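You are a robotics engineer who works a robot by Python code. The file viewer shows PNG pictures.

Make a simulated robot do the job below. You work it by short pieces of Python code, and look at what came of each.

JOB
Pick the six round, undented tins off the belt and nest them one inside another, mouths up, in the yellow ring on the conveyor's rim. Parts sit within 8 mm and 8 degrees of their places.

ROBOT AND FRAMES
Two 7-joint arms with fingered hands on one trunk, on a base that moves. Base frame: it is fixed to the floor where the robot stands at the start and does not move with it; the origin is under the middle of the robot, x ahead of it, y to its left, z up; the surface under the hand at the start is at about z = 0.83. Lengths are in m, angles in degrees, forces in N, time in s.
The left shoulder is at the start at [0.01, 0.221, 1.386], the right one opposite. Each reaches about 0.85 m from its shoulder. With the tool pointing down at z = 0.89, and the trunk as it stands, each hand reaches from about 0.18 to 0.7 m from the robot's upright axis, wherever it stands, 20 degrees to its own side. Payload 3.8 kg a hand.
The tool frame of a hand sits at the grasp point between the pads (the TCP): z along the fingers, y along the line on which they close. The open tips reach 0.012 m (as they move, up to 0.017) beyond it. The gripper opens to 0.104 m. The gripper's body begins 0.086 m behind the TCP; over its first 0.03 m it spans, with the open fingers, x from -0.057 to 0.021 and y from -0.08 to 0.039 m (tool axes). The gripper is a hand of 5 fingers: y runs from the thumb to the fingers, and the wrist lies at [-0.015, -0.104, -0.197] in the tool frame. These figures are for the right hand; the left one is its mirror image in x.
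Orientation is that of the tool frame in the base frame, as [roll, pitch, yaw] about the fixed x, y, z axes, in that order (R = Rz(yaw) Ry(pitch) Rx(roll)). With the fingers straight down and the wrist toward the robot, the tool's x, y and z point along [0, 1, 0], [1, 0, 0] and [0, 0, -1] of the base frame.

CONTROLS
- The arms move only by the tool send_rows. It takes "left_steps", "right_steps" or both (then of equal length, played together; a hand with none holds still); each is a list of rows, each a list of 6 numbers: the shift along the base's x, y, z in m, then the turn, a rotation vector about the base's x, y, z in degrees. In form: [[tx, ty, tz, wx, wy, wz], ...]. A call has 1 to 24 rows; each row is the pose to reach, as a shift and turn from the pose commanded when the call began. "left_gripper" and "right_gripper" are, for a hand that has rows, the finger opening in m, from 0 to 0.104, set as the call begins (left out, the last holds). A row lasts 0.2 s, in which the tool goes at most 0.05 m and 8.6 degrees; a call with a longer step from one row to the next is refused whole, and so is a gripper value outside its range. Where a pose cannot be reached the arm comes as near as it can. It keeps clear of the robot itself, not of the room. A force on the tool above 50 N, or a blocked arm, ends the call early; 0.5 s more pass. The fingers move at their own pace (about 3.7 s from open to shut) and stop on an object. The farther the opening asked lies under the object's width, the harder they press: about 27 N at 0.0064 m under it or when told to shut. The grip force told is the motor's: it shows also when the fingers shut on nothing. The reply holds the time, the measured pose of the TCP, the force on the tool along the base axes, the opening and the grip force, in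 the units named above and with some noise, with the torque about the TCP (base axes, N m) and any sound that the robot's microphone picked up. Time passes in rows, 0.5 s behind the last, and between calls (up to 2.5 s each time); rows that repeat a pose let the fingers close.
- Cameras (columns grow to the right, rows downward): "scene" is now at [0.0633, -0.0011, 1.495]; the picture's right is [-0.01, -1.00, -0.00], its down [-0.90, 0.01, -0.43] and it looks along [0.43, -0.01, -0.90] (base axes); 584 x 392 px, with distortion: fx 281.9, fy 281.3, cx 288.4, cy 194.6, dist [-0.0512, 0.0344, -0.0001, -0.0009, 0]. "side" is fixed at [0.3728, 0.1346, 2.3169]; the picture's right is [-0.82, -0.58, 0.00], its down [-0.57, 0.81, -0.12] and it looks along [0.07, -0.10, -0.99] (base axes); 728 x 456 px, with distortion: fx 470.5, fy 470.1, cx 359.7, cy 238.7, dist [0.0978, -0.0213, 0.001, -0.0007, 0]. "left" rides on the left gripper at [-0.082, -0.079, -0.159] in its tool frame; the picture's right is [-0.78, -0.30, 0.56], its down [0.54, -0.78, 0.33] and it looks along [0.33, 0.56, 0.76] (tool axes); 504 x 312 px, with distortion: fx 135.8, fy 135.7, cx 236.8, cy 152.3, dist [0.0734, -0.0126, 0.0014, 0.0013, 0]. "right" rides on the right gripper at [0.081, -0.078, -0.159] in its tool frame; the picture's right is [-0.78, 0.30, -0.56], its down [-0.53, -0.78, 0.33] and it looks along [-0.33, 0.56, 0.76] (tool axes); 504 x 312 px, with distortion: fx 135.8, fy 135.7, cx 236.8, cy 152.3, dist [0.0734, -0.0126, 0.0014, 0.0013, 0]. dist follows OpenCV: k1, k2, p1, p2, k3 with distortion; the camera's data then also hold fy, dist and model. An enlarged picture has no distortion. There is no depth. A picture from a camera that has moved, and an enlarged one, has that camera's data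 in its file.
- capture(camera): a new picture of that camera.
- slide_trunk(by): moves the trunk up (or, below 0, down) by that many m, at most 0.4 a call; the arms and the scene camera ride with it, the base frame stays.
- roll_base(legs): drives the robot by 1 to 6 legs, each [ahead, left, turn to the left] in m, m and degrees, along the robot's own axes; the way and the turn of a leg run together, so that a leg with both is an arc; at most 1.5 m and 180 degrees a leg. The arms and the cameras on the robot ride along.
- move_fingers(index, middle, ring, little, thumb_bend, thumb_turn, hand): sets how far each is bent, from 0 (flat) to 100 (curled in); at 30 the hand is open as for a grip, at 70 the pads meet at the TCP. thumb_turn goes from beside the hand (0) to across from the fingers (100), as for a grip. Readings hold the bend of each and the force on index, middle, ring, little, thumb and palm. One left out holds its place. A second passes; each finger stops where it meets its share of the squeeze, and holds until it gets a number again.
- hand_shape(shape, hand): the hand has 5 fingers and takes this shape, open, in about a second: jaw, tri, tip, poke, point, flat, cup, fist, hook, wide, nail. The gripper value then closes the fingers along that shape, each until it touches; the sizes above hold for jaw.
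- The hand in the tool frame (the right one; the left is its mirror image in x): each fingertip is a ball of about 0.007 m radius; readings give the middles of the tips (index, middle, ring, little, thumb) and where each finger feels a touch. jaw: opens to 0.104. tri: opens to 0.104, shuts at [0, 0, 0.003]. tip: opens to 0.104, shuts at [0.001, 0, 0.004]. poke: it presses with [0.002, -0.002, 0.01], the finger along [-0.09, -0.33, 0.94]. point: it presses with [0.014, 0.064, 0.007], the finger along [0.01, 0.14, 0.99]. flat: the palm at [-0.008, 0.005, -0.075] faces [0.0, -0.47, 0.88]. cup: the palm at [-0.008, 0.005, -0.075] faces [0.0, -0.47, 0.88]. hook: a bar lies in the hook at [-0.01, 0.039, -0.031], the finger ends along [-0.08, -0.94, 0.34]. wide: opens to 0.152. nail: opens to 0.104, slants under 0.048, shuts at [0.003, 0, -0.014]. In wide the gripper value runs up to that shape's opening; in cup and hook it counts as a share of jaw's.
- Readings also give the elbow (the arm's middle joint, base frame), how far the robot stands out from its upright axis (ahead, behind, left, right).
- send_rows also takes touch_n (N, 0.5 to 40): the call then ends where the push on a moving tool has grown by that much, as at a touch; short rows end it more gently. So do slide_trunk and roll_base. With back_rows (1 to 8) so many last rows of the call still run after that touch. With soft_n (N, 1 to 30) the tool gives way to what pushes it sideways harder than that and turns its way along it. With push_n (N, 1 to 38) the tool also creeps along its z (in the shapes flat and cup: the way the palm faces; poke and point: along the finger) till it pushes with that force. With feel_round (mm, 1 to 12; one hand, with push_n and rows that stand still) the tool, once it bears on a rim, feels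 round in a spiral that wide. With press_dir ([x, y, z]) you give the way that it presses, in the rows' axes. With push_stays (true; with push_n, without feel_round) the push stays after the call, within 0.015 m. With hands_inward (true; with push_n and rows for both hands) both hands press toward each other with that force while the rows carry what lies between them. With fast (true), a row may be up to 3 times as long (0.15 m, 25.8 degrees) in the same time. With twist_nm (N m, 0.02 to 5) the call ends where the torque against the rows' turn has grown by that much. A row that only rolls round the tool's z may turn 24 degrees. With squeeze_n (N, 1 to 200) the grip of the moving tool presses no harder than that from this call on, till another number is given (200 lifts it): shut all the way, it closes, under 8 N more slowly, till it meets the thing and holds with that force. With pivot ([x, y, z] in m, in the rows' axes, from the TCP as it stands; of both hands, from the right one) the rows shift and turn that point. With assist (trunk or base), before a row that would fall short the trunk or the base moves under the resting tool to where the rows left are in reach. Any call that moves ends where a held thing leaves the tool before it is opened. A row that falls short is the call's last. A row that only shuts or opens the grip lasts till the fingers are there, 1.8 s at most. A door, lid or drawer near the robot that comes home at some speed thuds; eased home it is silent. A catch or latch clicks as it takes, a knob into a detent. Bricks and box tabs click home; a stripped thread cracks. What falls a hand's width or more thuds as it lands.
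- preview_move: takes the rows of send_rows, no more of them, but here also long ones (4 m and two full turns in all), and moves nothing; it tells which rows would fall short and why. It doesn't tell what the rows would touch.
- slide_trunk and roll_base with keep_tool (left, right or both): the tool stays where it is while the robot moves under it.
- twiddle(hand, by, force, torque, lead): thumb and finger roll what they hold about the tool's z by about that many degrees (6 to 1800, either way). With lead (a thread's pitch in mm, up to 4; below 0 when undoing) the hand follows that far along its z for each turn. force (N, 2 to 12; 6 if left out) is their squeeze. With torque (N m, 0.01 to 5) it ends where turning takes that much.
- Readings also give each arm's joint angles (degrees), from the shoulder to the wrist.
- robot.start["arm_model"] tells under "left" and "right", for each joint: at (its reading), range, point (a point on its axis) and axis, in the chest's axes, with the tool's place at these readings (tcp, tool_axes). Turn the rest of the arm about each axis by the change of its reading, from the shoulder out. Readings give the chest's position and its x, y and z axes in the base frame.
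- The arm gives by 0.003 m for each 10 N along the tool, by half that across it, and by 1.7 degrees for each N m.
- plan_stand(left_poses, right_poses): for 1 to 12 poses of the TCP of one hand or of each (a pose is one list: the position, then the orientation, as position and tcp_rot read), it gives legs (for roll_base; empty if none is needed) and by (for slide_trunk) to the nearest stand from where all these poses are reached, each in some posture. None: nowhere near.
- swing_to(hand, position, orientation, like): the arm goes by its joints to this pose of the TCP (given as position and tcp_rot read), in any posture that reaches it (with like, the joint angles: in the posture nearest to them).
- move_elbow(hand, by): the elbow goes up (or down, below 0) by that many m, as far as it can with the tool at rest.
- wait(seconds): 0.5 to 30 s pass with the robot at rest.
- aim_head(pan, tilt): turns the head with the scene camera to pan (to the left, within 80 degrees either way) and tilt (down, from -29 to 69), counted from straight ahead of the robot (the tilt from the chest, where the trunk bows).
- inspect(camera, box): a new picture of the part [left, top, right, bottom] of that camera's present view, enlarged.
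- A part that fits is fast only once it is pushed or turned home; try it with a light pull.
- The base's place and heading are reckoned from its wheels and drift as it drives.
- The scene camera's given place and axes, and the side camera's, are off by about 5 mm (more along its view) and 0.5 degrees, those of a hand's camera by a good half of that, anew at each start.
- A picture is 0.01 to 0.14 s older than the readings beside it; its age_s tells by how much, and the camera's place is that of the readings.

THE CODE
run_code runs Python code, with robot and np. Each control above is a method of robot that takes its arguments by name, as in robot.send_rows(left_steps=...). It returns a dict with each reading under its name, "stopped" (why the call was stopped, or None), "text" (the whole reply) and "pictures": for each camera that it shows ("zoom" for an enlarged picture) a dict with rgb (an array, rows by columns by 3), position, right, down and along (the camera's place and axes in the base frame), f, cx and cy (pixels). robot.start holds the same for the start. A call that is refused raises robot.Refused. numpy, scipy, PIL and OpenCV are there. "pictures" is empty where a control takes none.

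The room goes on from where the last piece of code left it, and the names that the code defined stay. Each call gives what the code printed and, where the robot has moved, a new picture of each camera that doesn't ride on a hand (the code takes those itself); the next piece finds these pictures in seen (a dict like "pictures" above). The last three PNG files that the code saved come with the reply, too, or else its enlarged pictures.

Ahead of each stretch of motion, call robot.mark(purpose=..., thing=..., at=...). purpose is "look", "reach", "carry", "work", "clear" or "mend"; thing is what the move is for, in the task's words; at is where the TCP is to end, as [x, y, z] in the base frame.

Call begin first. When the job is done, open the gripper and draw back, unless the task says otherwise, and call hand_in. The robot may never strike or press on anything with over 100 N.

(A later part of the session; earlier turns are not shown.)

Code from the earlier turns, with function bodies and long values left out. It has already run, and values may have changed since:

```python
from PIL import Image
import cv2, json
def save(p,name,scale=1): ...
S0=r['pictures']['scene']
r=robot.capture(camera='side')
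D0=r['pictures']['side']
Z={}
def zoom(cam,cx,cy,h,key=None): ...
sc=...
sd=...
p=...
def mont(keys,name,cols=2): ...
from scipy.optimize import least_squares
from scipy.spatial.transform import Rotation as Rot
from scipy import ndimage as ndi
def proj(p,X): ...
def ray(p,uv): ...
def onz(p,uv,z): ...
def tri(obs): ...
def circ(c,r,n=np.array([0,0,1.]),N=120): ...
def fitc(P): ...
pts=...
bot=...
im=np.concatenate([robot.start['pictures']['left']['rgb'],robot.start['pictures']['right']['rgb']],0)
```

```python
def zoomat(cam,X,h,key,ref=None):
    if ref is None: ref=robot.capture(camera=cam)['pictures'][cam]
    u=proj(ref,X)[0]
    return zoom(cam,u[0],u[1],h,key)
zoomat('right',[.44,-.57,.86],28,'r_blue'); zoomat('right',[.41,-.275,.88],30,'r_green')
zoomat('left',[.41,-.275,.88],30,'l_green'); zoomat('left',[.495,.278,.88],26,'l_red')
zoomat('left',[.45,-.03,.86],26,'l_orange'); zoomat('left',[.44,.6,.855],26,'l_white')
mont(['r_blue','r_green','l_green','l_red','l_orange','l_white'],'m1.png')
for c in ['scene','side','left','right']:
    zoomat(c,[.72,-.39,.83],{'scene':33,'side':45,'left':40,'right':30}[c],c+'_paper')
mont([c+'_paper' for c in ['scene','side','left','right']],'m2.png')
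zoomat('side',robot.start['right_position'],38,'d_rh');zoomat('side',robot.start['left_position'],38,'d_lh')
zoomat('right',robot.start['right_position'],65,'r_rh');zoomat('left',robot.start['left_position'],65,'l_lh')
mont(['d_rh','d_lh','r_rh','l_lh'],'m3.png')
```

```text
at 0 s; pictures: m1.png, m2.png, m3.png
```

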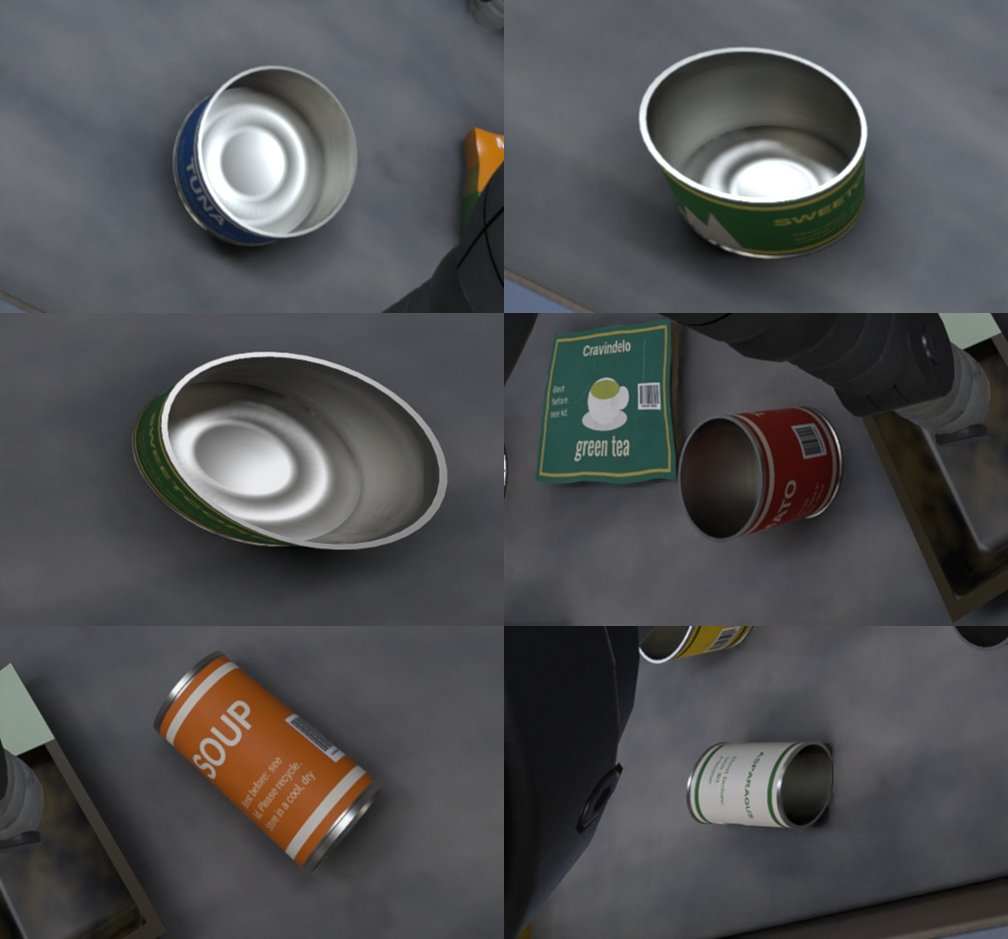

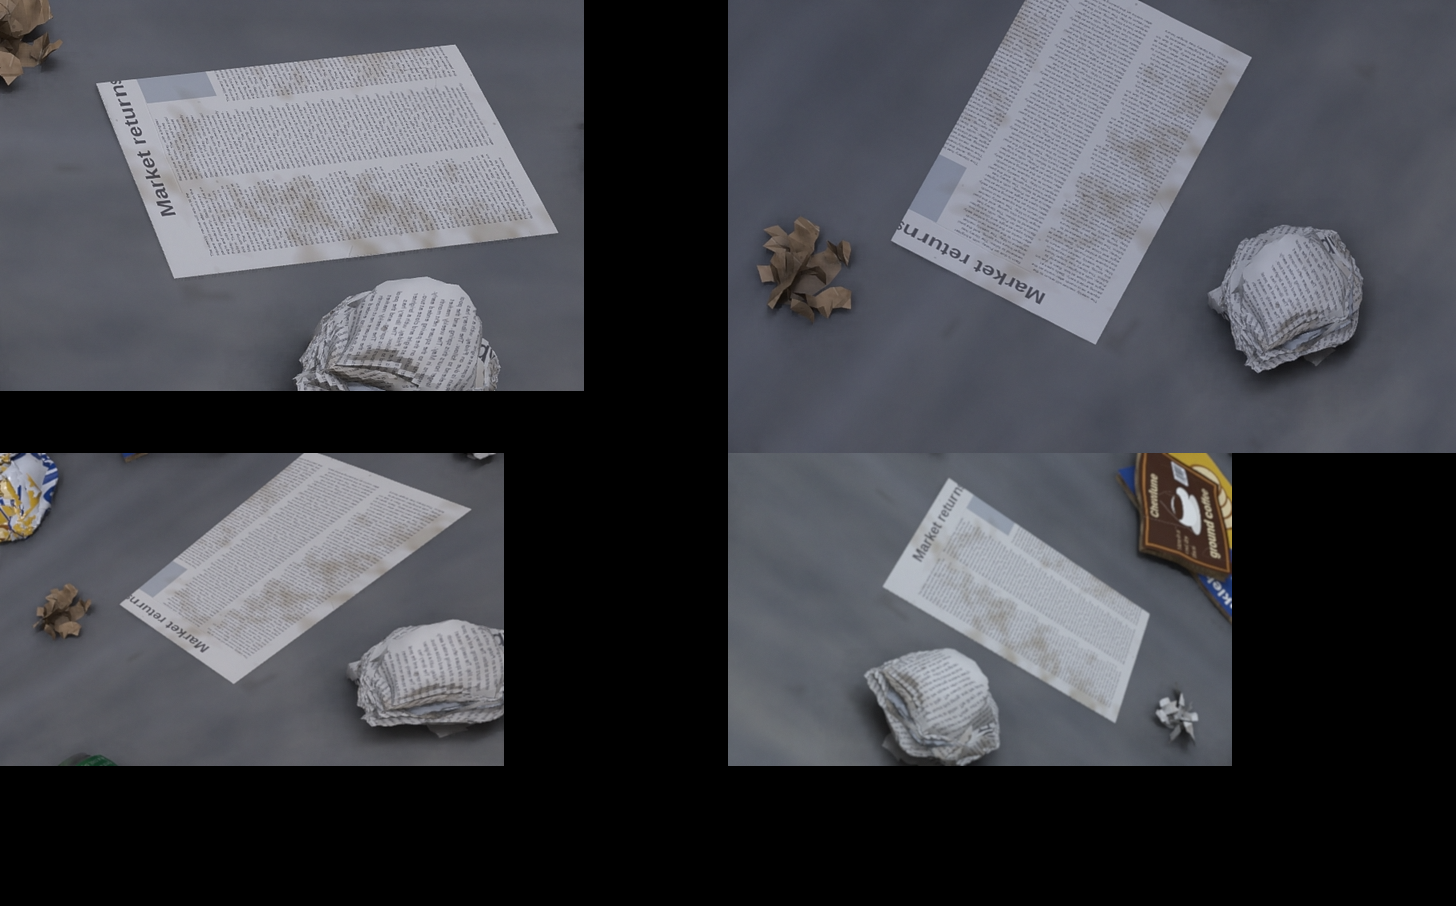

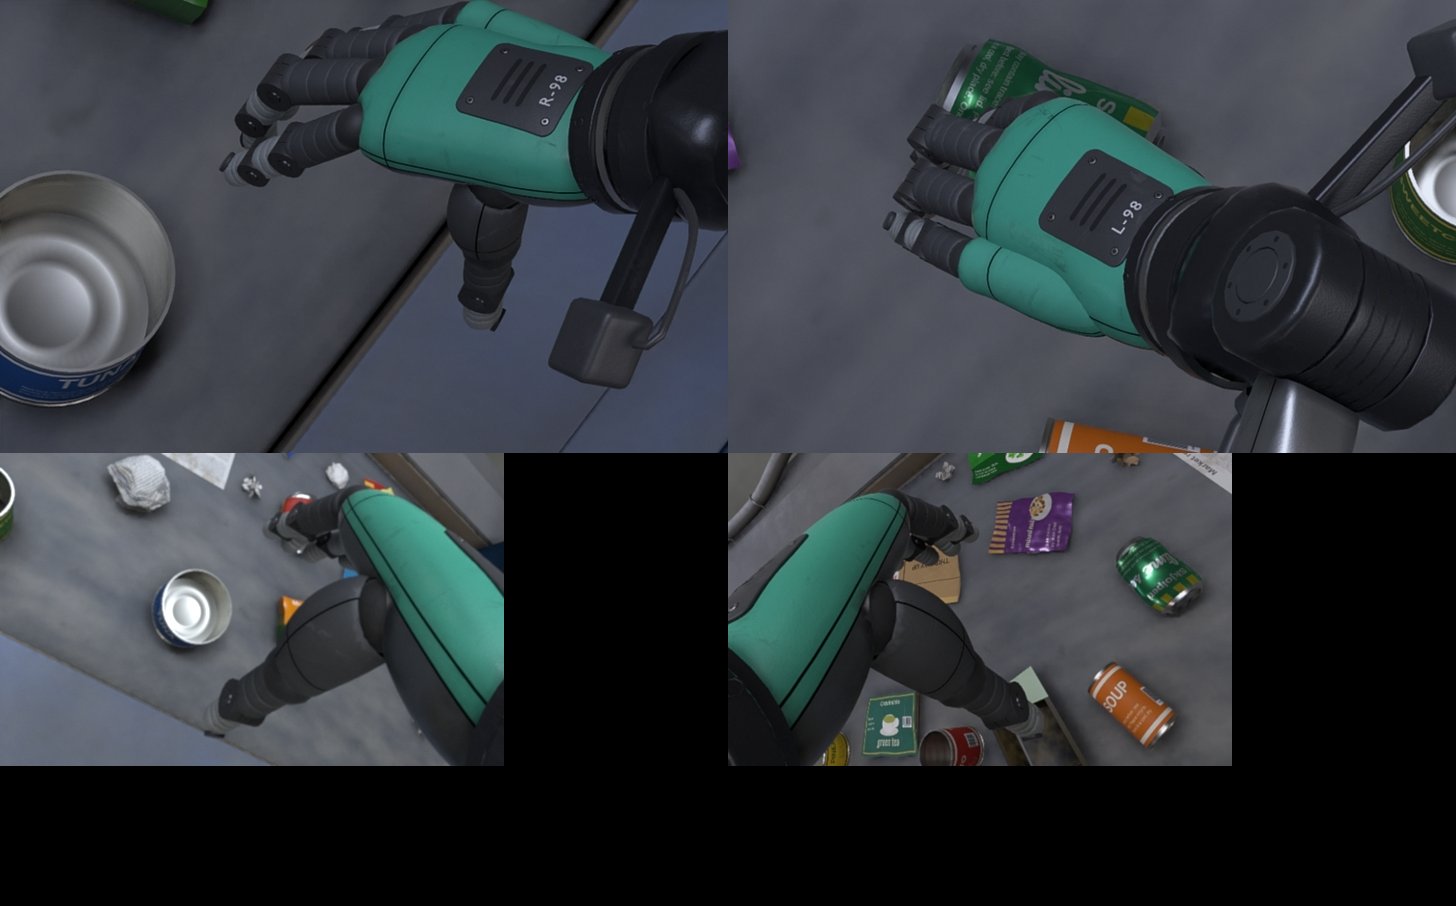

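```python
CAM={'s':'scene','d':'side','l':'left','r':'right','scene':'scene','side':'side','left':'left','right':'right'}
def camof(k): return CAM[k.split('_')[0]]
def corr(p,d):
    M=np.array([p['right'],p['down'],p['along']]).T
    U,_,Vt=np.linalg.svd(M); M=U@Vt
    q=dict(p); q['position']=np.asarray(p['position'])+M@d[:3]
    M2=M@Rot.from_rotvec(d[3:]).as_matrix(); q['right'],q['down'],q['along']=M2.T
    return q
def Rof(r,h): return Rot.from_euler('xyz',r[h+'_tcp_rot'],degrees=True).as_matrix()
def cdist(p,uv,c,r,n=np.array([0,0,1.])):
    # signed pixel distance of uv from projected circle
    P=proj(p,circ(c,r,n,720)); uv=np.atleast_2d(np.asarray(uv,float)); out=[]; m=P.mean(0)
    for u in uv:
        i=np.argmin(((P-u)**2).sum(1)); t=P[(i+1)%720]-P[i-1]; t/=np.linalg.norm(t); nn=np.array([t[1],-t[0]])
        if nn@(P[i]-m)<0: nn=-nn
        out.append(nn@(u-P[i]))
    return np.array(out)
PT={'A':{'scene_paper':(96,84),'side_paper':(163,241),'left_paper':(120,151),'right_paper':(221,24)},
'B':{'scene_paper':(175,278),'side_paper':(368,344),'left_paper':(234,231),'right_paper':(154,134)},
'C':{'scene_paper':(558,232),'side_paper':(523,57),'left_paper':(471,56),'right_paper':(387,270)},
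'D':{'scene_paper':(456,44),'right_paper':(421,160)},
'P1':{'s_ring':(78/1.5,161/1.5),'d_ring':(212/1.5,421/1.5)},'P2':{'s_ring':(833/1.5,179/1.5),'d_ring':(533/1.5,0)},
'L1':{'s_red':(484,122),'d_red':(379,40)},'L2':{'s_orange':(32,6),'d_orange':(69,296),'l_orange':(11,37)}}
pts['r_blue']=[(275,66),(357,155),(285,238),(198,145)]
pts['r_green']=[(640-504,115),(745-504,46),(868-504,130),(770-504,203)]
pts['l_green']=[(161,420-313),(268,352-313),(447,472-313),(345,550-313)]
pts['l_red']=[(679-504,475-313),(722-504,415-313),(766-504,480-313),(722-504,541-313)]
bot['r_blue']=[(172,165),(190,218),(245,248)]; bot['r_green']=[(775-504,260),(845-504,236),(715-504,246)]
bot['l_green']=[(132,440-313),(170,507-313),(250,545-313)]; bot['l_red']=[(843-504,462-313),(830-504,505-313),(825-504,418-313)]
st=robot.start
tipsR=np.array(st['right_position'])+np.array(st['right_fingertips'])@Rof(st,'right').T
KN=[('d_rh',(482,321),tipsR[4]),('d_rh',(236,174),tipsR[0])]
cams=['scene','side','left','right']; tins=['blue','yellow','green','red']
x0=[0]*24
for k,v in PT.items(): x0+=list(tri([(Z[a],b) for a,b in v.items()])[0])
x0+=[.44,-.575,.055,.88, .59,.65,.048,.9, .41,-.275,.042,.91, .498,.28,.036,.92, .83]
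def unpack(x):
    D={c:x[6*i:6*i+6] for i,c in enumerate(cams)}; n=24
    P={k:x[n+3*i:n+3*i+3] for i,k in enumerate(PT)}; n+=3*len(PT)
    T={k:x[n+4*i:n+4*i+4] for i,k in enumerate(tins)}
    return D,P,T,x[-1]
def res(x,verb=False):
    D,P,T,zb=unpack(x); out=[]
    for c in cams:
        s=1 if c in('scene','side') else .55
        out+=list(D[c]/(s*np.array([.004,.004,.007,.006,.006,.006])))
    for k,v in PT.items():
        for a,b in v.items():
            e=(proj(corr(Z[a],D[camof(a)]),P[k])[0]-b); out+=list(e/1.0)
            if verb: print(k,a,np.round(e,1))
    for S,top in((pts,1),(bot,0)):
        for a,b in S.items():
            t=T[a.split('_')[1]]; e=cdist(corr(Z[a],D[camof(a)]),b,[t[0],t[1],t[3] if top else zb],t[2]); out+=list(e/1.2)
            if verb: print(top,a,np.round(e,1))
    for a,b,X in KN:
        e=proj(corr(Z[a],D[camof(a)]),X)[0]-b; out+=list(e/5)
        if verb: print(a,np.round(e,1))
    return np.array(out)
sol=least_squares(res,np.array(x0,float),loss='soft_l1',x_scale=.001)
D,P,T,zb=unpack(sol.x); res(sol.x,True)
for c in cams: print(c,np.round(D[c][:3]*1000,1),np.round(np.degrees(D[c][3:]),2))
for k in P: print(k,np.round(P[k],4))
for k in T: print(k,np.round(T[k],4),round(T[k][3]-zb,4))
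print(zb)
```

```text
A scene_paper [-0.1 -0.6]
A side_paper [ 0.2 -0.2]
A left_paper [-0.3  0.2]
A right_paper [-0.4  0.8]
B scene_paper [-0.2  0.4]
B side_paper [0.  0.4]
B left_paper [ 0.4 -0.4]
B right_paper [ 0.8 -0.7]
C scene_paper [-0.4  0.3]
C side_paper [ 0.  -0.1]
C left_paper [0.4 0.1]
C right_paper [ 0.5 -0.7]
D scene_paper [0. 0.]
D right_paper [ 0.  -0.1]
P1 s_ring [ 0.2 -0.1]
P1 d_ring [-0.   0.3]
P2 s_ring [-0.4  0.1]
P2 d_ring [ 0.3 -0.6]
L1 s_red [ 0.6 -0.2]
L1 d_red [-0.1  0.7]
L2 s_orange [-0.  -0.1]
L2 d_orange [-0.1 -0.1]
L2 l_orange [0.2 0.2]
1 s_blue [-0.2 -0.3  1.8  0.7  0.6 -2.7]
1 d_blue [ 0.5 -0.7  2.1  0.2]
1 s_yellow [ 0.6  0.7  0.6  0.2 -1.5 -1.1]
1 d_yellow [ 0.   0.5  0.4 -0.3]
1 s_green [-0.  -0.4  0.3 -0.8]
1 d_green [-0.6  1.9  0.5  1.4]
1 s_red [-0.2  0.2 -0.2 -1.2]
1 d_red [0.1 0.6 1.6 0.5]
1 r_blue [ 0.5 -0.4 -0.6 -0.8]
1 r_green [-0.4  1.9  0.2  0.1]
1 l_green [ 0.2  0.1 -0.3  0.2]
1 l_red [-0.1 -0.1  3.  -0.9]
0 s_blue [-0.   0.7 -0.3 -0.2  1.6]
0 d_blue [-1.4 -0.3 -1.2  0. ]
0 s_yellow [-0.3  2.3 -0.7  0.7]
0 d_yellow [-0.7 -0.6 -0.7  0.3]
0 s_green [-0.4  1.7 -0.7 -0.7]
0 s_red [-1.   1.2 -0.9  0.9]
0 r_blue [-0.8  0.2  0.8]
0 r_green [ 0.5 -0.7  0.4]
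0 l_green [-1.9 -1.2  1.3]
0 l_red [-0.4 -0.1 -1.4]
d_rh [ 0.2 -2.6]
d_rh [2.9 1.4]
scene [ 4.2  0.5 -9.4] [0.44 0.17 0.09]
side [ 0.  -1.3  2.1] [ 0.11  0.1  -0.22]
left [-1.8 -0.8 -2.4] [ 0.09 -0.13 -0.02]
right [-0.9  2.2  1.2] [-0.05  0.13 -0.04]
A [ 0.8195 -0.3086  0.8337]
B [ 0.6722 -0.3291  0.8331]
C [ 0.7029 -0.5463  0.8325]
D [ 0.8463 -0.5242  0.8361]
P1 [0.2231 0.1178 0.9655]
P2 [ 0.2159 -0.0504  0.9672]
L1 [0.5487 0.1971 0.8721]
L2 [0.5685 0.0791 0.8716]
blue [ 0.4448 -0.5832  0.0561  0.8827] 0.0503
yellow [0.5962 0.6519 0.0494 0.8986] 0.0662
green [ 0.4149 -0.283   0.0421  0.9144] 0.082
red [0.4976 0.2733 0.0363 0.9291] 0.0967
0.8323909511853431
at 0 s; pictures: none, as the robot has not moved
```

```python
def C(k): return corr(Z[k],D[camof(k)])
def yellowmask(p):
    a=np.asarray(p['rgb']).astype(float); return (a[...,0]-a[...,2]>35)&(a[...,1]-a[...,2]>25)
m=yellowmask(Z['d_ring']); lab,n=ndi.label(m); big=np.argmax(np.bincount(lab.ravel())[1:])+1; m=lab==big
cs,_=cv2.findContours(m.astype(np.uint8),cv2.RETR_CCOMP,cv2.CHAIN_APPROX_NONE); cs=sorted(cs,key=len)[::-1]
ring_out=cs[0][:,0,:].astype(float); ring_in=cs[1][:,0,:].astype(float)
sr=np.array([(163,303),(240,218),(330,166),(445,146),(560,170),(630,215),(679,263)])/1.5
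for z in [.966,.975,.98,.985,.99,.995]:
    print(z,np.round(fitc(onz(C('d_ring'),ring_out,z)),4),np.round(fitc(onz(C('d_ring'),ring_in,z)),4),np.round(fitc(onz(C('s_ring'),sr,z)),4))
print('plate',onz(C('d_ring'),np.array([(867,257),(548,679)])/1.5,.966))
# lying tins
LY={'orange':{'bot':{'s_orange':[(273,312),(298,333),(345,318),(400,265),(375,248),(320,263),(385,290)],'l_orange':[(381,165),(350,215),(313,245)]},
 'top':{'s_orange':[(180,137),(205,98),(262,72),(296,80)],'l_orange':[(154,96),(180,52),(218,25)],'d_orange':[(285,153),(267,205),(263,262)]}},
 'white':{'top':{'s_white':[(457,205),(415,158),(357,222),(395,273),(440,252)],'d_white':[(425,113),(488,185),(465,135),(440,168)],'l_white':[(329,155),(310,116),(275,160),(295,203)]},
 'bot':{'s_white':[(123,180),(140,137),(180,118),(140,220)],'d_white':[(240,290),(260,332),(295,351)],'l_white':[(182,165),(193,130),(192,195)]}}}
LT={}
for k,x0 in (('orange',[.46,-.03,.4,.031,.105]),('white',[.44,.6,-1.8,.025,.125])):
    def rr(x):
        a=np.array([np.cos(x[2]),np.sin(x[2]),0]); c=np.array([x[0],x[1],zb+x[3]]); o=[]
        for e,s in(('bot',-.5),('top',.5)):
            for kk,uv in LY[k][e].items(): o+=list(cdist(C(kk),uv,c+a*s*x[4],x[3],a))
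        return np.array(o)
    s=least_squares(rr,x0,loss='soft_l1',x_scale=[.001,.001,.02,.001,.001]); LT[k]=s.x; print(k,np.round(s.x,4),np.degrees(s.x[2]),np.round(s.fun,1))
# rim edge
S0c=corr(S0,D['scene']);D0c=corr(D0,D['side'])
for z in [.85,.9,.93,.95,.966]:
    print(z,np.round(onz(C('s_white'),[(0,343),(583,356)],z),3).tolist(),np.round(onz(C('d_white'),[(455,452),(727,103)],z),3).tolist(),np.round(onz(C('d_blue'),[(550,452)],z),3).tolist())
def overlay(p,curves,name,scale=2,pts_=None):
    im=cv2.resize(np.asarray(p['rgb']).astype(np.uint8),None,fx=scale,fy=scale,interpolation=cv2.INTER_CUBIC).copy()
    cols=[(255,0,255),(0,255,255),(255,0,0),(0,255,0),(255,255,0)]
    for i,X in enumerate(curves):
        for u in proj(p,X):
            if np.all(np.abs(u)<1e4): cv2.circle(im,(int(round((u[0]+.5)*scale-.5)),int(round((u[1]+.5)*scale-.5))),1 if len(X)>10 else 3,cols[i%5],-1)
    if name: Image.fromarray(im).save(name)
    return im
def lycurves(k):
    x=LT[k];a=np.array([np.cos(x[2]),np.sin(x[2]),0]); c=np.array([x[0],x[1],zb+x[3]])
    return [circ(c+a*s*x[4],x[3],a,60) for s in(-.5,.5)]
overlay(C('s_orange'),lycurves('orange'),'a.png');overlay(C('s_white'),lycurves('white'),'b.png')
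p=zoom('side',470,330,110,'d_body'); save(p,'c.png',1.7)
```

```text
0.966 [0.1518 0.0354 0.0652 0.0005] [0.1531 0.0357 0.0577 0.0006] [0.1584 0.038  0.0668 0.0002]
0.975 [0.1533 0.0361 0.0648 0.0005] [0.1546 0.0364 0.0573 0.0006] [0.1567 0.0373 0.0657 0.0002]
0.98 [0.1541 0.0364 0.0645 0.0005] [0.1554 0.0367 0.0571 0.0006] [0.1558 0.0369 0.0651 0.0002]
0.985 [0.155  0.0368 0.0643 0.0005] [0.1562 0.0371 0.0569 0.0006] [0.1548 0.0365 0.0644 0.0002]
0.99 [0.1558 0.0371 0.064  0.0005] [0.157  0.0374 0.0566 0.0006] [1.539e-01 3.610e-02 6.380e-02 1.000e-04]
0.995 [0.1566 0.0375 0.0638 0.0005] [0.1578 0.0378 0.0564 0.0006] [1.53e-01 3.57e-02 6.32e-02 1.00e-04]
plate [[ 0.08385036 -0.04475505  0.966     ]
 [ 0.09223143  0.12189701  0.966     ]]
orange [ 0.4625 -0.0394  0.405   0.0309  0.1022] 23.206552032176212 [ 0.5  0.2 -0.7  0.9  0.1  2.5  0.1 -0.3  6.8 -0.1 -0.  -0.6 -1.  -0.6
 -0.8  1.7  0.4 -0.1  4.1  0.3]
white [ 0.4423  0.5972 -1.78    0.0258  0.1133] -101.9871029713486 [-1.5 -1.9 -0.9  1.8  2.4  5.7 -2.8  0.5  2.9 -0.4  2.6  0.5  0.2  1.6
  1.4 -0.9 -0.6  5.9  4.3 -0.3 -0.6  1.3 -0.3]
0.85 [[0.373, 0.707, 0.85], [0.363, 0.45, 0.85]] [[0.345, 0.657, 0.85], [0.334, 0.446, 0.85]] [[0.294, -0.544, 0.85]]
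0.9 [[0.349, 0.653, 0.9], [0.34, 0.415, 0.9]] [[0.346, 0.639, 0.9], [0.336, 0.435, 0.9]] [[0.296, -0.521, 0.9]]
0.93 [[0.335, 0.62, 0.93], [0.326, 0.394, 0.93]] [[0.346, 0.628, 0.93], [0.337, 0.429, 0.93]] [[0.298, -0.507, 0.93]]
0.95 [[0.325, 0.598, 0.95], [0.317, 0.38, 0.95]] [[0.347, 0.621, 0.95], [0.337, 0.424, 0.95]] [[0.299, -0.498, 0.95]]
0.966 [[0.317, 0.581, 0.966], [0.309, 0.369, 0.966]] [[0.347, 0.616, 0.966], [0.338, 0.421, 0.966]] [[0.3, -0.491, 0.966]]
at 0 s; pictures: a.png, b.png, c.png
```

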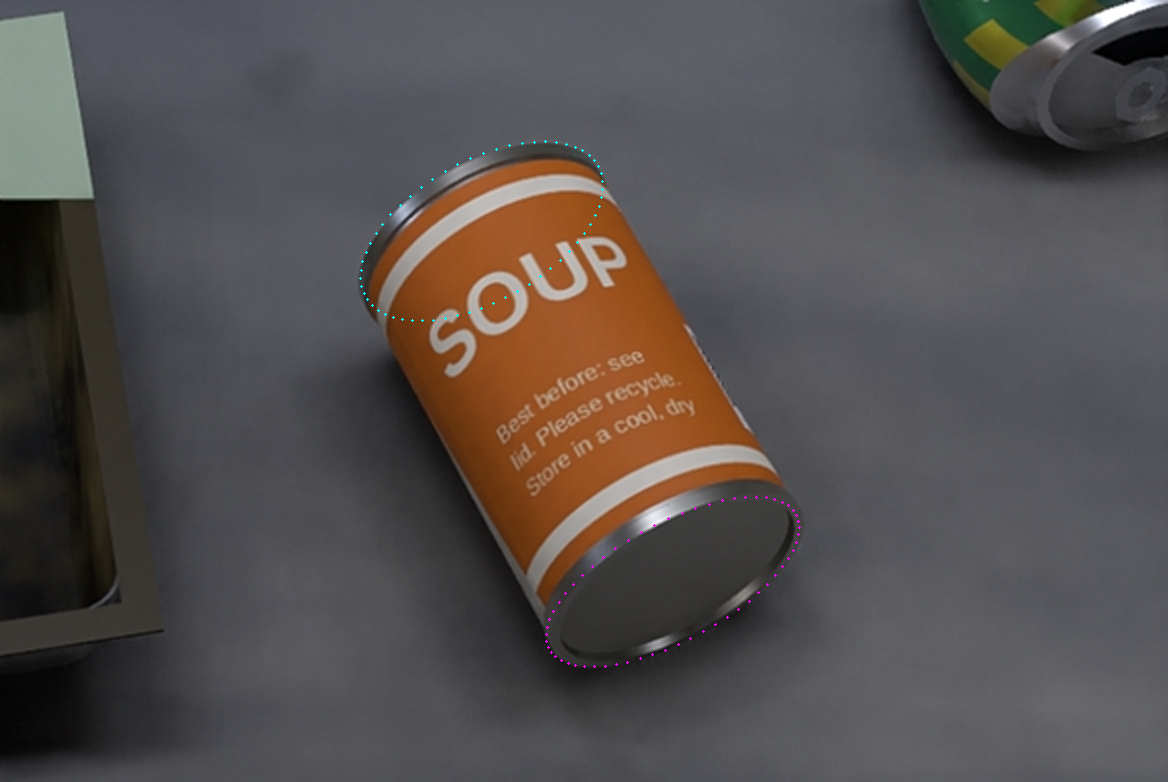

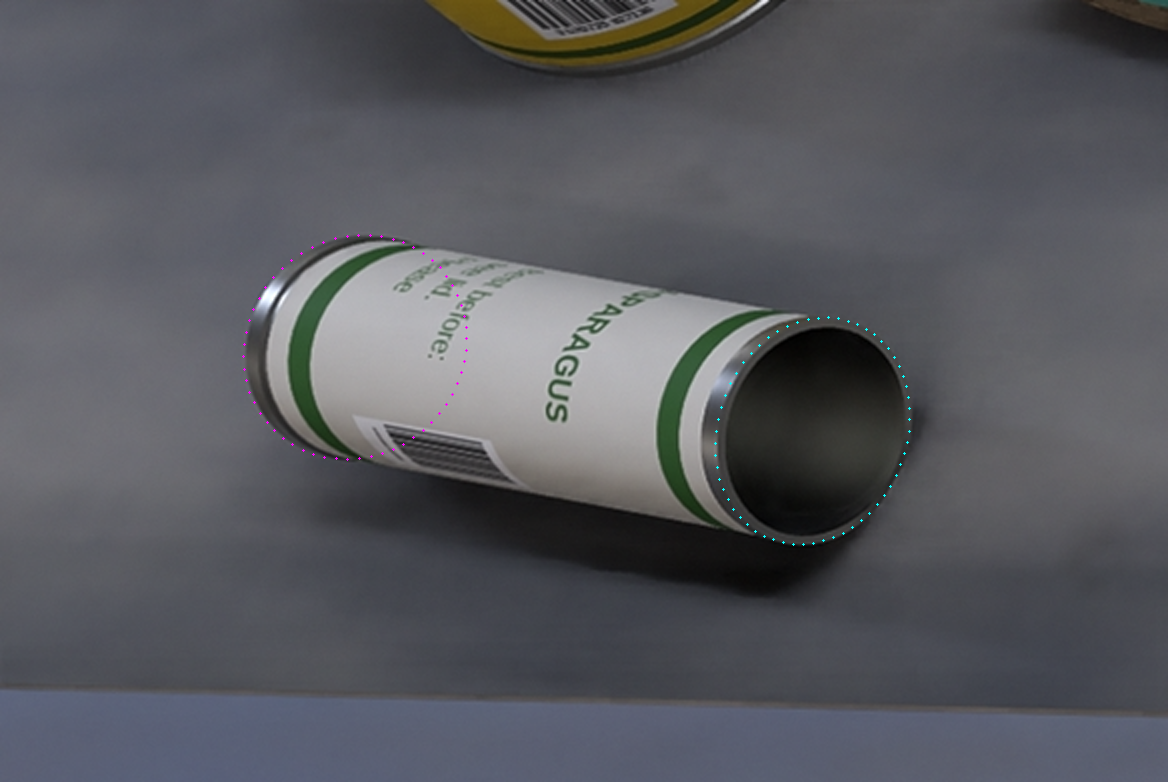

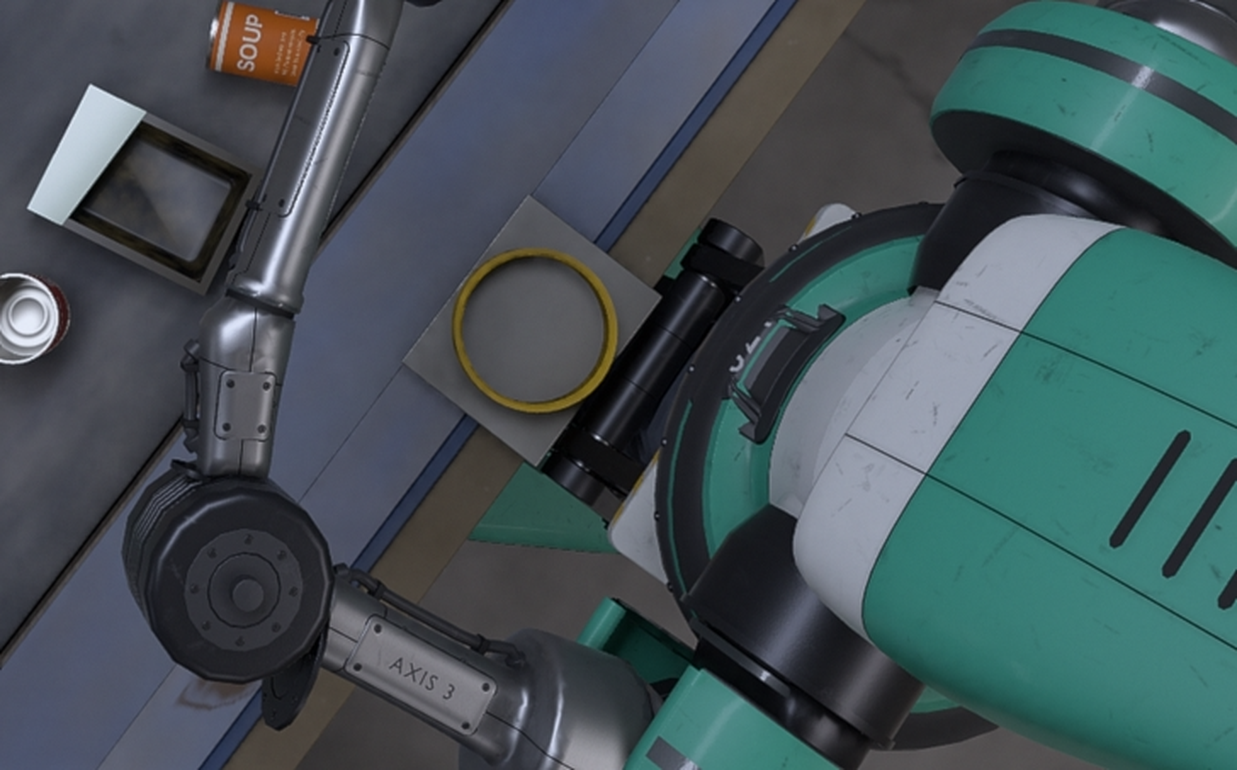

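```python
zoom('scene',80,310,60,'s_ll');zoom('scene',500,310,60,'s_lr');zoom('side',520,400,55,'d_bl');zoom('side',640,170,90,'d_br')
mont(['s_ll','s_lr','d_bl','d_br'],'m1.png')
AM=robot.start['arm_model']
def rodr(a,t):
    K=np.array([[0,-a[2],a[1]],[a[2],0,-a[0]],[-a[1],a[0],0]]); return np.eye(3)+np.sin(t)*K+(1-np.cos(t))*K@K
AMn={h:dict(at=np.array(AM[h]['at']),pt=np.array(AM[h]['point']),ax=np.array(AM[h]['axis'])/np.linalg.norm(AM[h]['axis'],axis=1,keepdims=True),tcp=np.array(AM[h]['tcp']),R=np.array(AM[h]['tool_axes']).T,rg=np.array(AM[h]['range'])) for h in AM}
def fk(h,q):
    m=AMn[h]; R=np.eye(3); t=np.zeros(3); Ps=[];As=[]
    for i in range(7):
        Ps.append(R@m['pt'][i]+t); As.append(R@m['ax'][i])
        Ri=rodr(m['ax'][i],np.radians(q[i]-m['at'][i])); t=t+R@(m['pt'][i]-Ri@m['pt'][i]); R=R@Ri
    return R@m['tcp']+t,R@m['R'],np.array(Ps),np.array(As)
for e in [2,10,20,30,40,60,90]:
    q=AMn['left']['at'].copy(); q[3]=e; p,R,Ps,As=fk('left',q); print(e,np.linalg.norm(Ps[5]-Ps[1]))
print(R.T@(Ps[5]-p))
pb=C('d_body')
for nm,uv,zs in [('chestfront',(690,360),[1.2,1.3,1.35]),('knee1',(712,222),[.4,.6,.8]),('knee2',(545,468),[.4,.6,.8]),('beam',(470,540),[.7,.8,.85]),('tri',(610,552),[.15,.3]),('white',(610,540),[.9,1.1])]:
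    print(nm,[np.round(onz(pb,np.array(uv)/1.7,z)[0],3).tolist() for z in zs])
print([np.round(onz(S0c,(290,252),z)[0],3).tolist() for z in [1.2,1.3,1.35]])
print([np.round(onz(S0c,(60,305),z)[0],3).tolist() for z in [.7,.8,.85]])
r=robot.plan_stand(left_poses=[[.596,.652,.89,180,0,110],[.155,.037,1.03,180,0,10],[.498,.273,.92,180,0,80]],right_poses=[[.415,-.283,.905,180,0,70],[.155,.037,1.01,180,0,130]]); print(r['text'])
r=robot.plan_stand(left_poses=[[.155,.037,1.03,180,0,10]],right_poses=[[.155,.037,1.01,180,0,170]]); print(r['text'])
```

```text
2 0.6209489512016032
10 0.6228154402353347
20 0.6208960439099911
30 0.6142671055010774
40 0.6029795967105543
60 0.5668115561428875
90 0.48092106744992325
[ 0.01492802 -0.10448777 -0.19731195]
chestfront [[0.096, 0.01, 1.2], [0.121, 0.021, 1.3], [0.134, 0.026, 1.35]]
knee1 [[-0.037, -0.223, 0.4], [0.006, -0.185, 0.6], [0.049, -0.148, 0.8]]
knee2 [[-0.037, 0.114, 0.4], [0.006, 0.116, 0.6], [0.049, 0.118, 0.8]]
beam [[0.047, 0.213, 0.7], [0.068, 0.208, 0.8], [0.078, 0.206, 0.85]]
tri [[-0.215, 0.15, 0.15], [-0.175, 0.149, 0.3]]
white [[-0.006, 0.136, 0.9], [0.048, 0.136, 1.1]]
[[0.137, -0.009, 1.2], [0.111, -0.008, 1.3], [0.098, -0.007, 1.35]]
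[[0.128, 0.607, 0.7], [0.12, 0.531, 0.8], [0.115, 0.493, 0.85]]
legs: [[-0.15, 0.225, 0.0], [0.0, 0.0, -15.0]]
by: -0.4
legs: [[-0.075, 0.0, 0.0]]
by: 0.0
at 0 s; pictures: scene, side, m1.png
```

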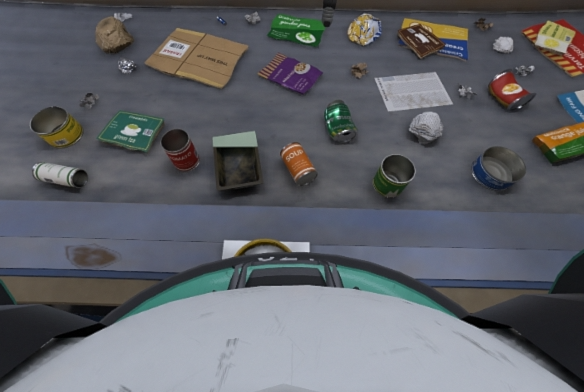

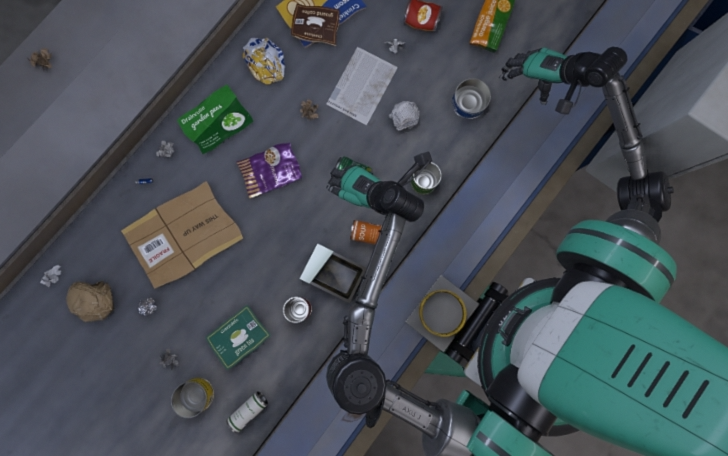

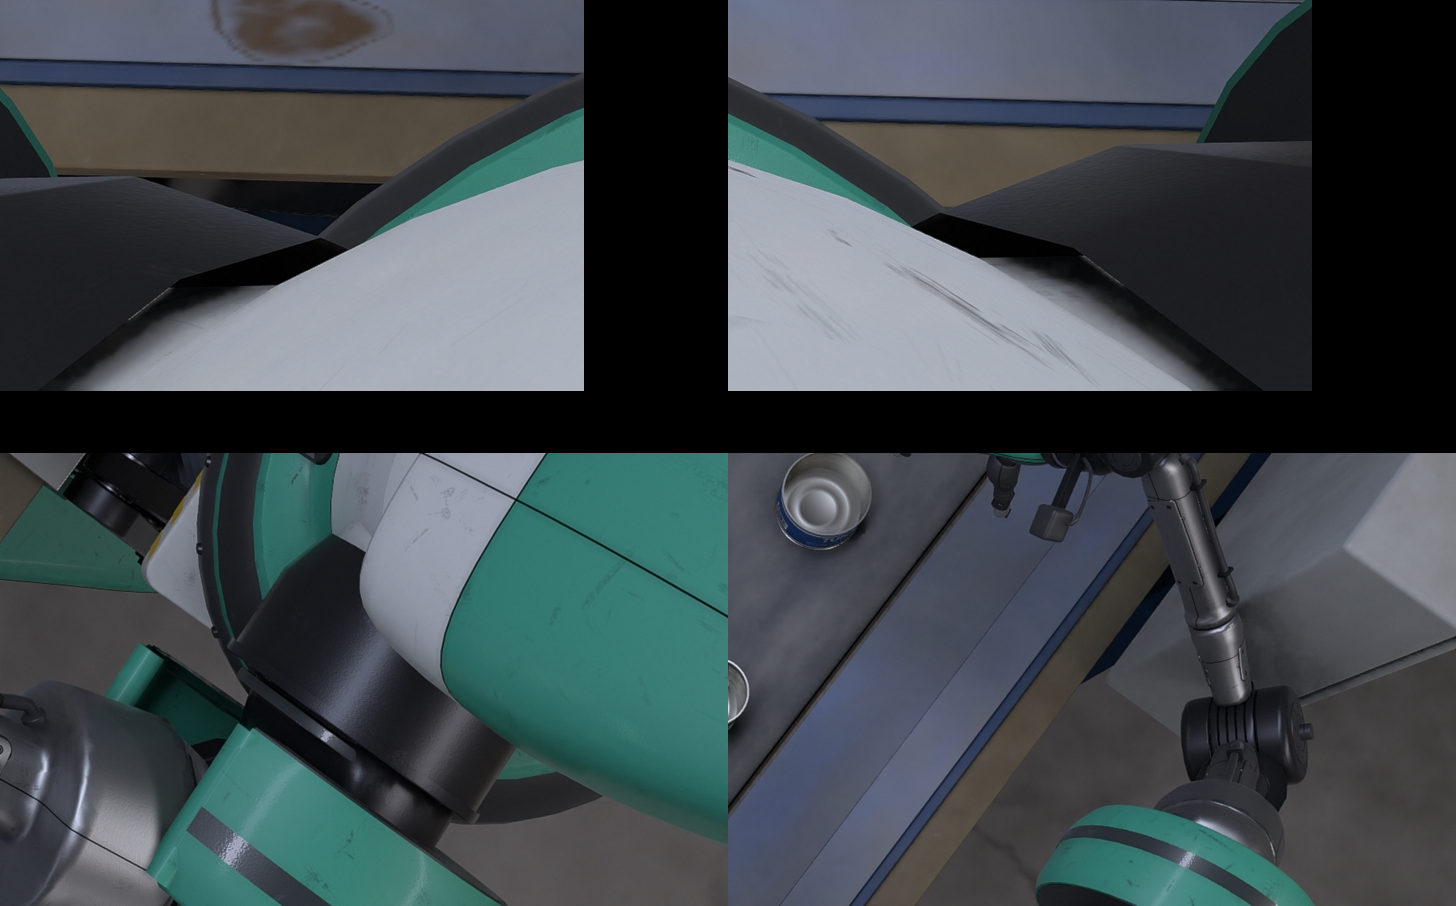

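```python
import time
CH0=np.array([-0.028,0,1.3855])
def Rz(d): return Rot.from_euler('z',d,degrees=True).as_matrix()
def down(psi): # tool y heading psi
    return Rz(psi)@np.array([[0,1,0],[1,0,0],[0,0,-1.]])
def ik(h,p,R,q0,it=60,center=0.0):
    m=AMn[h]; q=np.array(q0,float); lo,hi=m['rg'].T; mid=(lo+hi)/2; half=(hi-lo)/2
    for k in range(it):
        pp,RR,Ps,As=fk(h,q); E=R@RR.T; e=np.r_[p-pp,0.3*cv2.Rodrigues(E)[0].ravel()]
        if np.linalg.norm(e)<2e-4 and (center==0 or k>25): break
        J=np.r_[np.cross(As,pp-Ps).T,0.3*As.T]; Ji=J.T@np.linalg.inv(J@J.T+2e-4*np.eye(6))
        dq=np.degrees(Ji@e)
        if center and k<25: dq+=(np.eye(7)-Ji@J)@(-center*((q-mid)/half)**5)
        s=np.abs(dq).max(); q=np.clip(q+dq*min(1,25/max(s,1e-9)),lo,hi)
    return q,np.linalg.norm(e)
def torob(p,R,stand):
    Rb=Rz(stand[2]); return Rb.T@(np.asarray(p)-[stand[0],stand[1],0])-CH0-[0,0,stand[3] if len(stand)>3 else 0],Rb.T@R
def margin(h,q):
    lo,hi=AMn[h]['rg'].T; lo=lo.copy(); lo[3]=20; return np.minimum(q-lo,hi-q).min()
def solve(h,p,R,stand,seed=None):
    pr,Rr=torob(p,R,stand); q,e=ik(h,pr,Rr,AMn[h]['at'] if seed is None else seed,center=25)
    el=fk(h,q)[2][3]+CH0
    return q,e,margin(h,q),el
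RING=np.array([.155,.0367,.966])
def lygrasp(k,sgn,th,back=.010):
    x=LT[k];a=np.array([np.cos(x[2]),np.sin(x[2]),0]); c=np.array([x[0],x[1],zb+x[3]]); up=np.array([0,0,1.])
    y=sgn*np.cross(up,a); t=np.radians(th); z=-a*np.sin(t)-up*np.cos(t)
    return c+a*(x[4]/2-back),np.c_[np.cross(y,z),y,z],a
def upright(Rg,a,psi):
    y=Rg[:,1]; w=np.cross(a,[0,0,1.]); R=rodr(w/np.linalg.norm(w),np.pi/2)@Rg
    return Rz(psi-np.degrees(np.arctan2(y[1],y[0])))@R
def show(nm,h,p,R,stand):
    q,e,m,el=solve(h,p,R,stand); print(f'{nm:26s}{h[0]} err {e*1000:5.1f} marg {m:5.0f}',np.round(q).astype(int),np.round(el,2))
t0=time.time()
for psi in(-45,-20,0): show(f'blue {psi}','right',[.445,-.583,.86],down(psi),(0,0,0))
for stand in [(-.05,.2,-25),(-.09,.04,0)]:
    print(stand)
    for psi in(10,25,40): show(f'yellow {psi}','left',[.596,.652,.88],down(psi),stand)
    for psi in(-30,0): show(f'green {psi}','right',[.415,-.283,.905],down(psi),stand)
    for psi in(-30,0): show(f'red {psi}','left',[.498,.273,.92],down(psi),stand)
    for z in(.04,.16):
        for psi in(30,60,90): show(f'ring {psi} {z}','right',RING+[0,0,z],down(psi+stand[2]),stand)
        for psi in(-30,-60,-90): show(f'ring {psi} {z}','left',RING+[0,0,z],down(psi+stand[2]),stand)
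    for k in('orange','white'):
        for h in(('left','right') if k=='orange' else('left',)):
            for sg in(1,-1):
                for th in(0,25,45):
                    p,R,a=lygrasp(k,sg,th); show(f'{k} s{sg} th{th}',h,p,R,stand)
print(time.time()-t0)
```

```text
blue -45                  r err   0.0 marg    41 [  9  30  14  61  10 -45  28] [ 0.08 -0.37  1.14]
blue -20                  r err   0.0 marg    35 [  9  35  13  55  41 -40 -14] [ 0.08 -0.39  1.16]
blue 0                    r err   0.0 marg    23 [ 16  38  12  43  63 -46 -51] [ 0.1  -0.41  1.18]
(-0.05, 0.2, -25)
yellow 10                 l err   2.7 marg     0 [  73   63 -147   48 -136   -5  -79] [0.15 0.47 1.32]
yellow 25                 l err   0.0 marg    32 [  45   70  -91   52 -123   20 -110] [0.1  0.48 1.29]
yellow 40                 l err   0.0 marg    32 [  48   67  -93   52 -129   31  -92] [0.11 0.48 1.29]
green -30                 r err   0.0 marg    32 [ 38  19 -33  52  19 -46  24] [ 0.2  -0.3   1.18]
green 0                   r err   0.0 marg    21 [ 43  20 -32  41  54 -43 -30] [ 0.22 -0.3   1.2 ]
red -30                   l err   0.0 marg    14 [  47   65  -83   98 -150   34 -122] [0.12 0.47 1.29]
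red 0                     l err   0.0 marg     6 [  59   59  -98  100 -158   57  -83] [0.16 0.46 1.29]
ring 30 0.04              r err   0.0 marg     2 [-19  32 -34 142   3 -72  18] [-0.05 -0.36  1.14]
ring 60 0.04              r err   0.0 marg     6 [-10  41 -32 138  35 -66 -10] [-0.   -0.4   1.15]
ring 90 0.04              r err   0.0 marg    15 [  9  48 -41 129  63 -68 -38] [ 0.07 -0.42  1.18]
ring -30 0.04             l err   0.0 marg     8 [  85   15 -123  128 -156   72  -76] [0.3  0.27 1.34]
ring -60 0.04             l err   0.0 marg    12 [  68   33 -108  127 -152   53 -127] [0.25 0.35 1.28]
ring -90 0.04             l err   0.0 marg    14 [ 100   19 -133  120 -129   17 -145] [0.29 0.3  1.41]
ring 30 0.16              r err 103.3 marg     0 [ 15  47 -45 144  24 -92  41] [ 0.09 -0.42  1.18]
ring 60 0.16              r err  51.5 marg     0 [ 21  56 -40 144  53 -73  12] [ 0.1  -0.45  1.23]
ring 90 0.16              r err   0.0 marg     4 [ 33  56 -46 140  79 -71 -22] [ 0.13 -0.45  1.25]
ring -30 0.16             l err   0.0 marg     6 [ 104   18 -112  138 -133   72  -78] [0.29 0.29 1.45]
ring -60 0.16             l err   0.0 marg     7 [  93   32 -105  137 -130   56 -122] [0.27 0.35 1.39]
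ring -90 0.16             l err   0.0 marg     1 [ 101   33 -111  129  -98   36 -171] [0.27 0.36 1.42]
orange s1 th0             l err 136.1 marg     7 [  67   -7  -98   27 -102   98   -5] [0.27 0.16 1.27]
orange s1 th25            l err 168.4 marg   -18 [ 67 -14 -93   2 -90 103 -33] [0.27 0.12 1.28]
orange s1 th45            l err 203.5 marg   -18 [ 68 -10 -88   2 -83 111 -43] [0.27 0.14 1.28]
orange s-1 th0            l err 209.9 marg     0 [  56    3  -82   26  -90   28 -172] [0.26 0.21 1.23]
orange s-1 th25           l err 253.3 marg    -1 [  51    3  -53   19  -83   48 -172] [0.25 0.21 1.22]
orange s-1 th45           l err 306.2 marg   -18 [  54   -2  -47    2  -74   65 -172] [0.26 0.19 1.23]
orange s1 th0             r err 144.7 marg     7 [  54   -3  -57   27   71  -86 -118] [ 0.26 -0.18  1.23]
orange s1 th25            r err 209.6 marg     7 [  58   -5  -63   27   67 -101 -102] [ 0.26 -0.17  1.24]
orange s1 th45            r err 267.2 marg     2 [  61   -5  -68   27   66 -113  -91] [ 0.27 -0.17  1.25]
orange s-1 th0            r err  57.1 marg   -14 [ 53 -23 -42   6 -20 -59  96] [ 0.23 -0.09  1.25]
orange s-1 th25           r err 166.8 marg     7 [ 46 -15 -45  27 -21 -90  79] [ 0.22 -0.12  1.21]
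orange s-1 th45           r err 234.6 marg     7 [  44  -15  -48   27  -24 -106   69] [ 0.22 -0.13  1.2 ]
white s1 th0              l err  22.3 marg     0 [ -47   73   -2   92 -164   12 -110] [-0.03  0.5   1.3 ]
white s1 th25             l err 131.5 marg     0 [  30   82  -90  102 -164   48  -88] [0.05 0.51 1.32]
white s1 th45             l err  62.4 marg     0 [  75   59 -147   98 -164   70  -78] [0.16 0.46 1.32]
white s-1 th0             l err 1368.7 marg   -18 [ -66  -23 -113    2  -36  115 -172] [-0.23  0.08  1.29]
white s-1 th25            l err 893.7 marg   -14 [  46   10  -99    6  -75   94 -172] [0.22 0.24 1.18]
white s-1 th45            l err 850.1 marg     0 [  51   31 -109   32  -87   93 -172] [0.21 0.35 1.21]
(-0.09, 0.04, 0)
yellow 10                 l err 234.5 marg    -6 [  52   34  -65   14  -77   31 -172] [0.22 0.36 1.24]
yellow 25                 l err 203.4 marg   -18 [  57   21  -77    2  -66   28 -172] [0.25 0.3  1.24]
yellow 40                 l err 140.5 marg   -12 [  57   34 -114    8  -64   21 -155] [0.22 0.36 1.23]
green -30                 r err   0.0 marg    48 [  9  25 -14  87   0 -64  48] [ 0.08 -0.34  1.13]
green 0                   r err   0.0 marg    55 [  8  32 -13  86  26 -51  11] [ 0.08 -0.37  1.14]
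red -30                   l err 115.1 marg     0 [  63   39  -92   60  -90   26 -172] [0.23 0.38 1.27]
red 0                     l err   0.0 marg    28 [  68   39 -103   70 -136   34 -118] [0.24 0.38 1.29]
ring 30 0.04              r err   0.0 marg     6 [-14  23 -45 138  -8 -77  20] [-0.04 -0.31  1.11]
ring 60 0.04              r err   0.0 marg     9 [ -4  32 -43 135  24 -71  -4] [ 0.02 -0.36  1.13]
ring 90 0.04              r err   0.0 marg    16 [ 14  38 -50 128  54 -70 -30] [ 0.09 -0.38  1.15]
ring -30 0.04             l err   6.7 marg     0 [  79   31 -123  137 -164   72  -83] [0.27 0.35 1.32]
ring -60 0.04             l err   0.0 marg     9 [  61   47 -104  135 -154   51 -136] [0.2  0.42 1.27]
ring -90 0.04             l err   0.0 marg     9 [ 102   30 -138  127 -132   15 -149] [0.27 0.35 1.42]
ring 30 0.16              r err  46.3 marg     0 [  12   24  -53  144    6 -104   33] [ 0.09 -0.32  1.12]
ring 60 0.16              r err  24.3 marg     0 [ 34  44 -58 144  44 -80  23] [ 0.15 -0.4   1.21]
ring 90 0.16              r err   0.0 marg     6 [ 42  45 -58 138  71 -72 -11] [ 0.17 -0.41  1.23]
ring -30 0.16             l err  43.5 marg     0 [  97   34 -111  144 -140   76  -86] [0.27 0.36 1.41]
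ring -60 0.16             l err  20.4 marg     0 [  88   48 -103  144 -131   56 -131] [0.23 0.42 1.37]
ring -90 0.16             l err  38.8 marg     0 [ 108   44 -120  137  -94   32 -172] [0.23 0.41 1.44]
orange s1 th0             l err 151.9 marg    12 [  67  -11 -104   32 -108   95  -16] [0.27 0.14 1.27]
orange s1 th25            l err 196.6 marg   -18 [ 68 -23 -99   2 -98 103 -46] [0.25 0.08 1.28]
orange s1 th45            l err 240.1 marg   -18 [ 70 -21 -96   2 -90 112 -57] [0.26 0.09 1.29]
orange s-1 th0            l err 422.9 marg     0 [  53   -1  -76   30  -90   38 -172] [0.25 0.19 1.22]
orange s-1 th25           l err 421.1 marg     4 [  50   -1  -63   28  -82   60 -168] [0.24 0.19 1.21]
orange s-1 th45           l err 403.1 marg     5 [  50    2  -62   27  -73   72 -167] [0.24 0.2  1.21]
orange s1 th0             r err  95.6 marg     7 [  52    4  -49   27   75  -78 -107] [ 0.25 -0.22  1.22]
orange s1 th25            r err 168.3 marg     7 [ 55   4 -53  27  71 -96 -91] [ 0.26 -0.22  1.23]
orange s1 th45            r err 230.7 marg     6 [  58    5  -56   27   71 -109  -80] [ 0.27 -0.22  1.24]
orange s-1 th0            r err  46.8 marg   -15 [ 55 -21 -31   5 -24 -69 110] [ 0.25 -0.1   1.25]
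orange s-1 th25           r err 111.7 marg   -10 [ 55 -20 -34  10 -18 -87  93] [ 0.25 -0.11  1.25]
orange s-1 th45           r err 181.7 marg     2 [  45  -15  -37   27  -20 -113   79] [ 0.23 -0.13  1.21]
white s1 th0              l err   0.1 marg     1 [  61   39 -140   21 -153  -33  -87] [0.21 0.39 1.25]
white s1 th25             l err   0.1 marg    10 [  50   55  -92   56 -154   14 -141] [0.16 0.44 1.26]
white s1 th45             l err  86.1 marg     0 [  74   38 -147   60 -164   36  -83] [0.24 0.39 1.3 ]
white s-1 th0             l err 105.7 marg     7 [ 63  34 -97  27 -92  91 -18] [0.24 0.36 1.27]
white s-1 th25            l err  87.0 marg   -18 [  59   15 -102    2 -105   85   -8] [0.26 0.27 1.23]
white s-1 th45            l err  88.9 marg   -18 [  55   11 -106    2 -117   84   10] [0.25 0.25 1.21]
0.5799267292022705
at 0 s; pictures: none, as the robot has not moved
```

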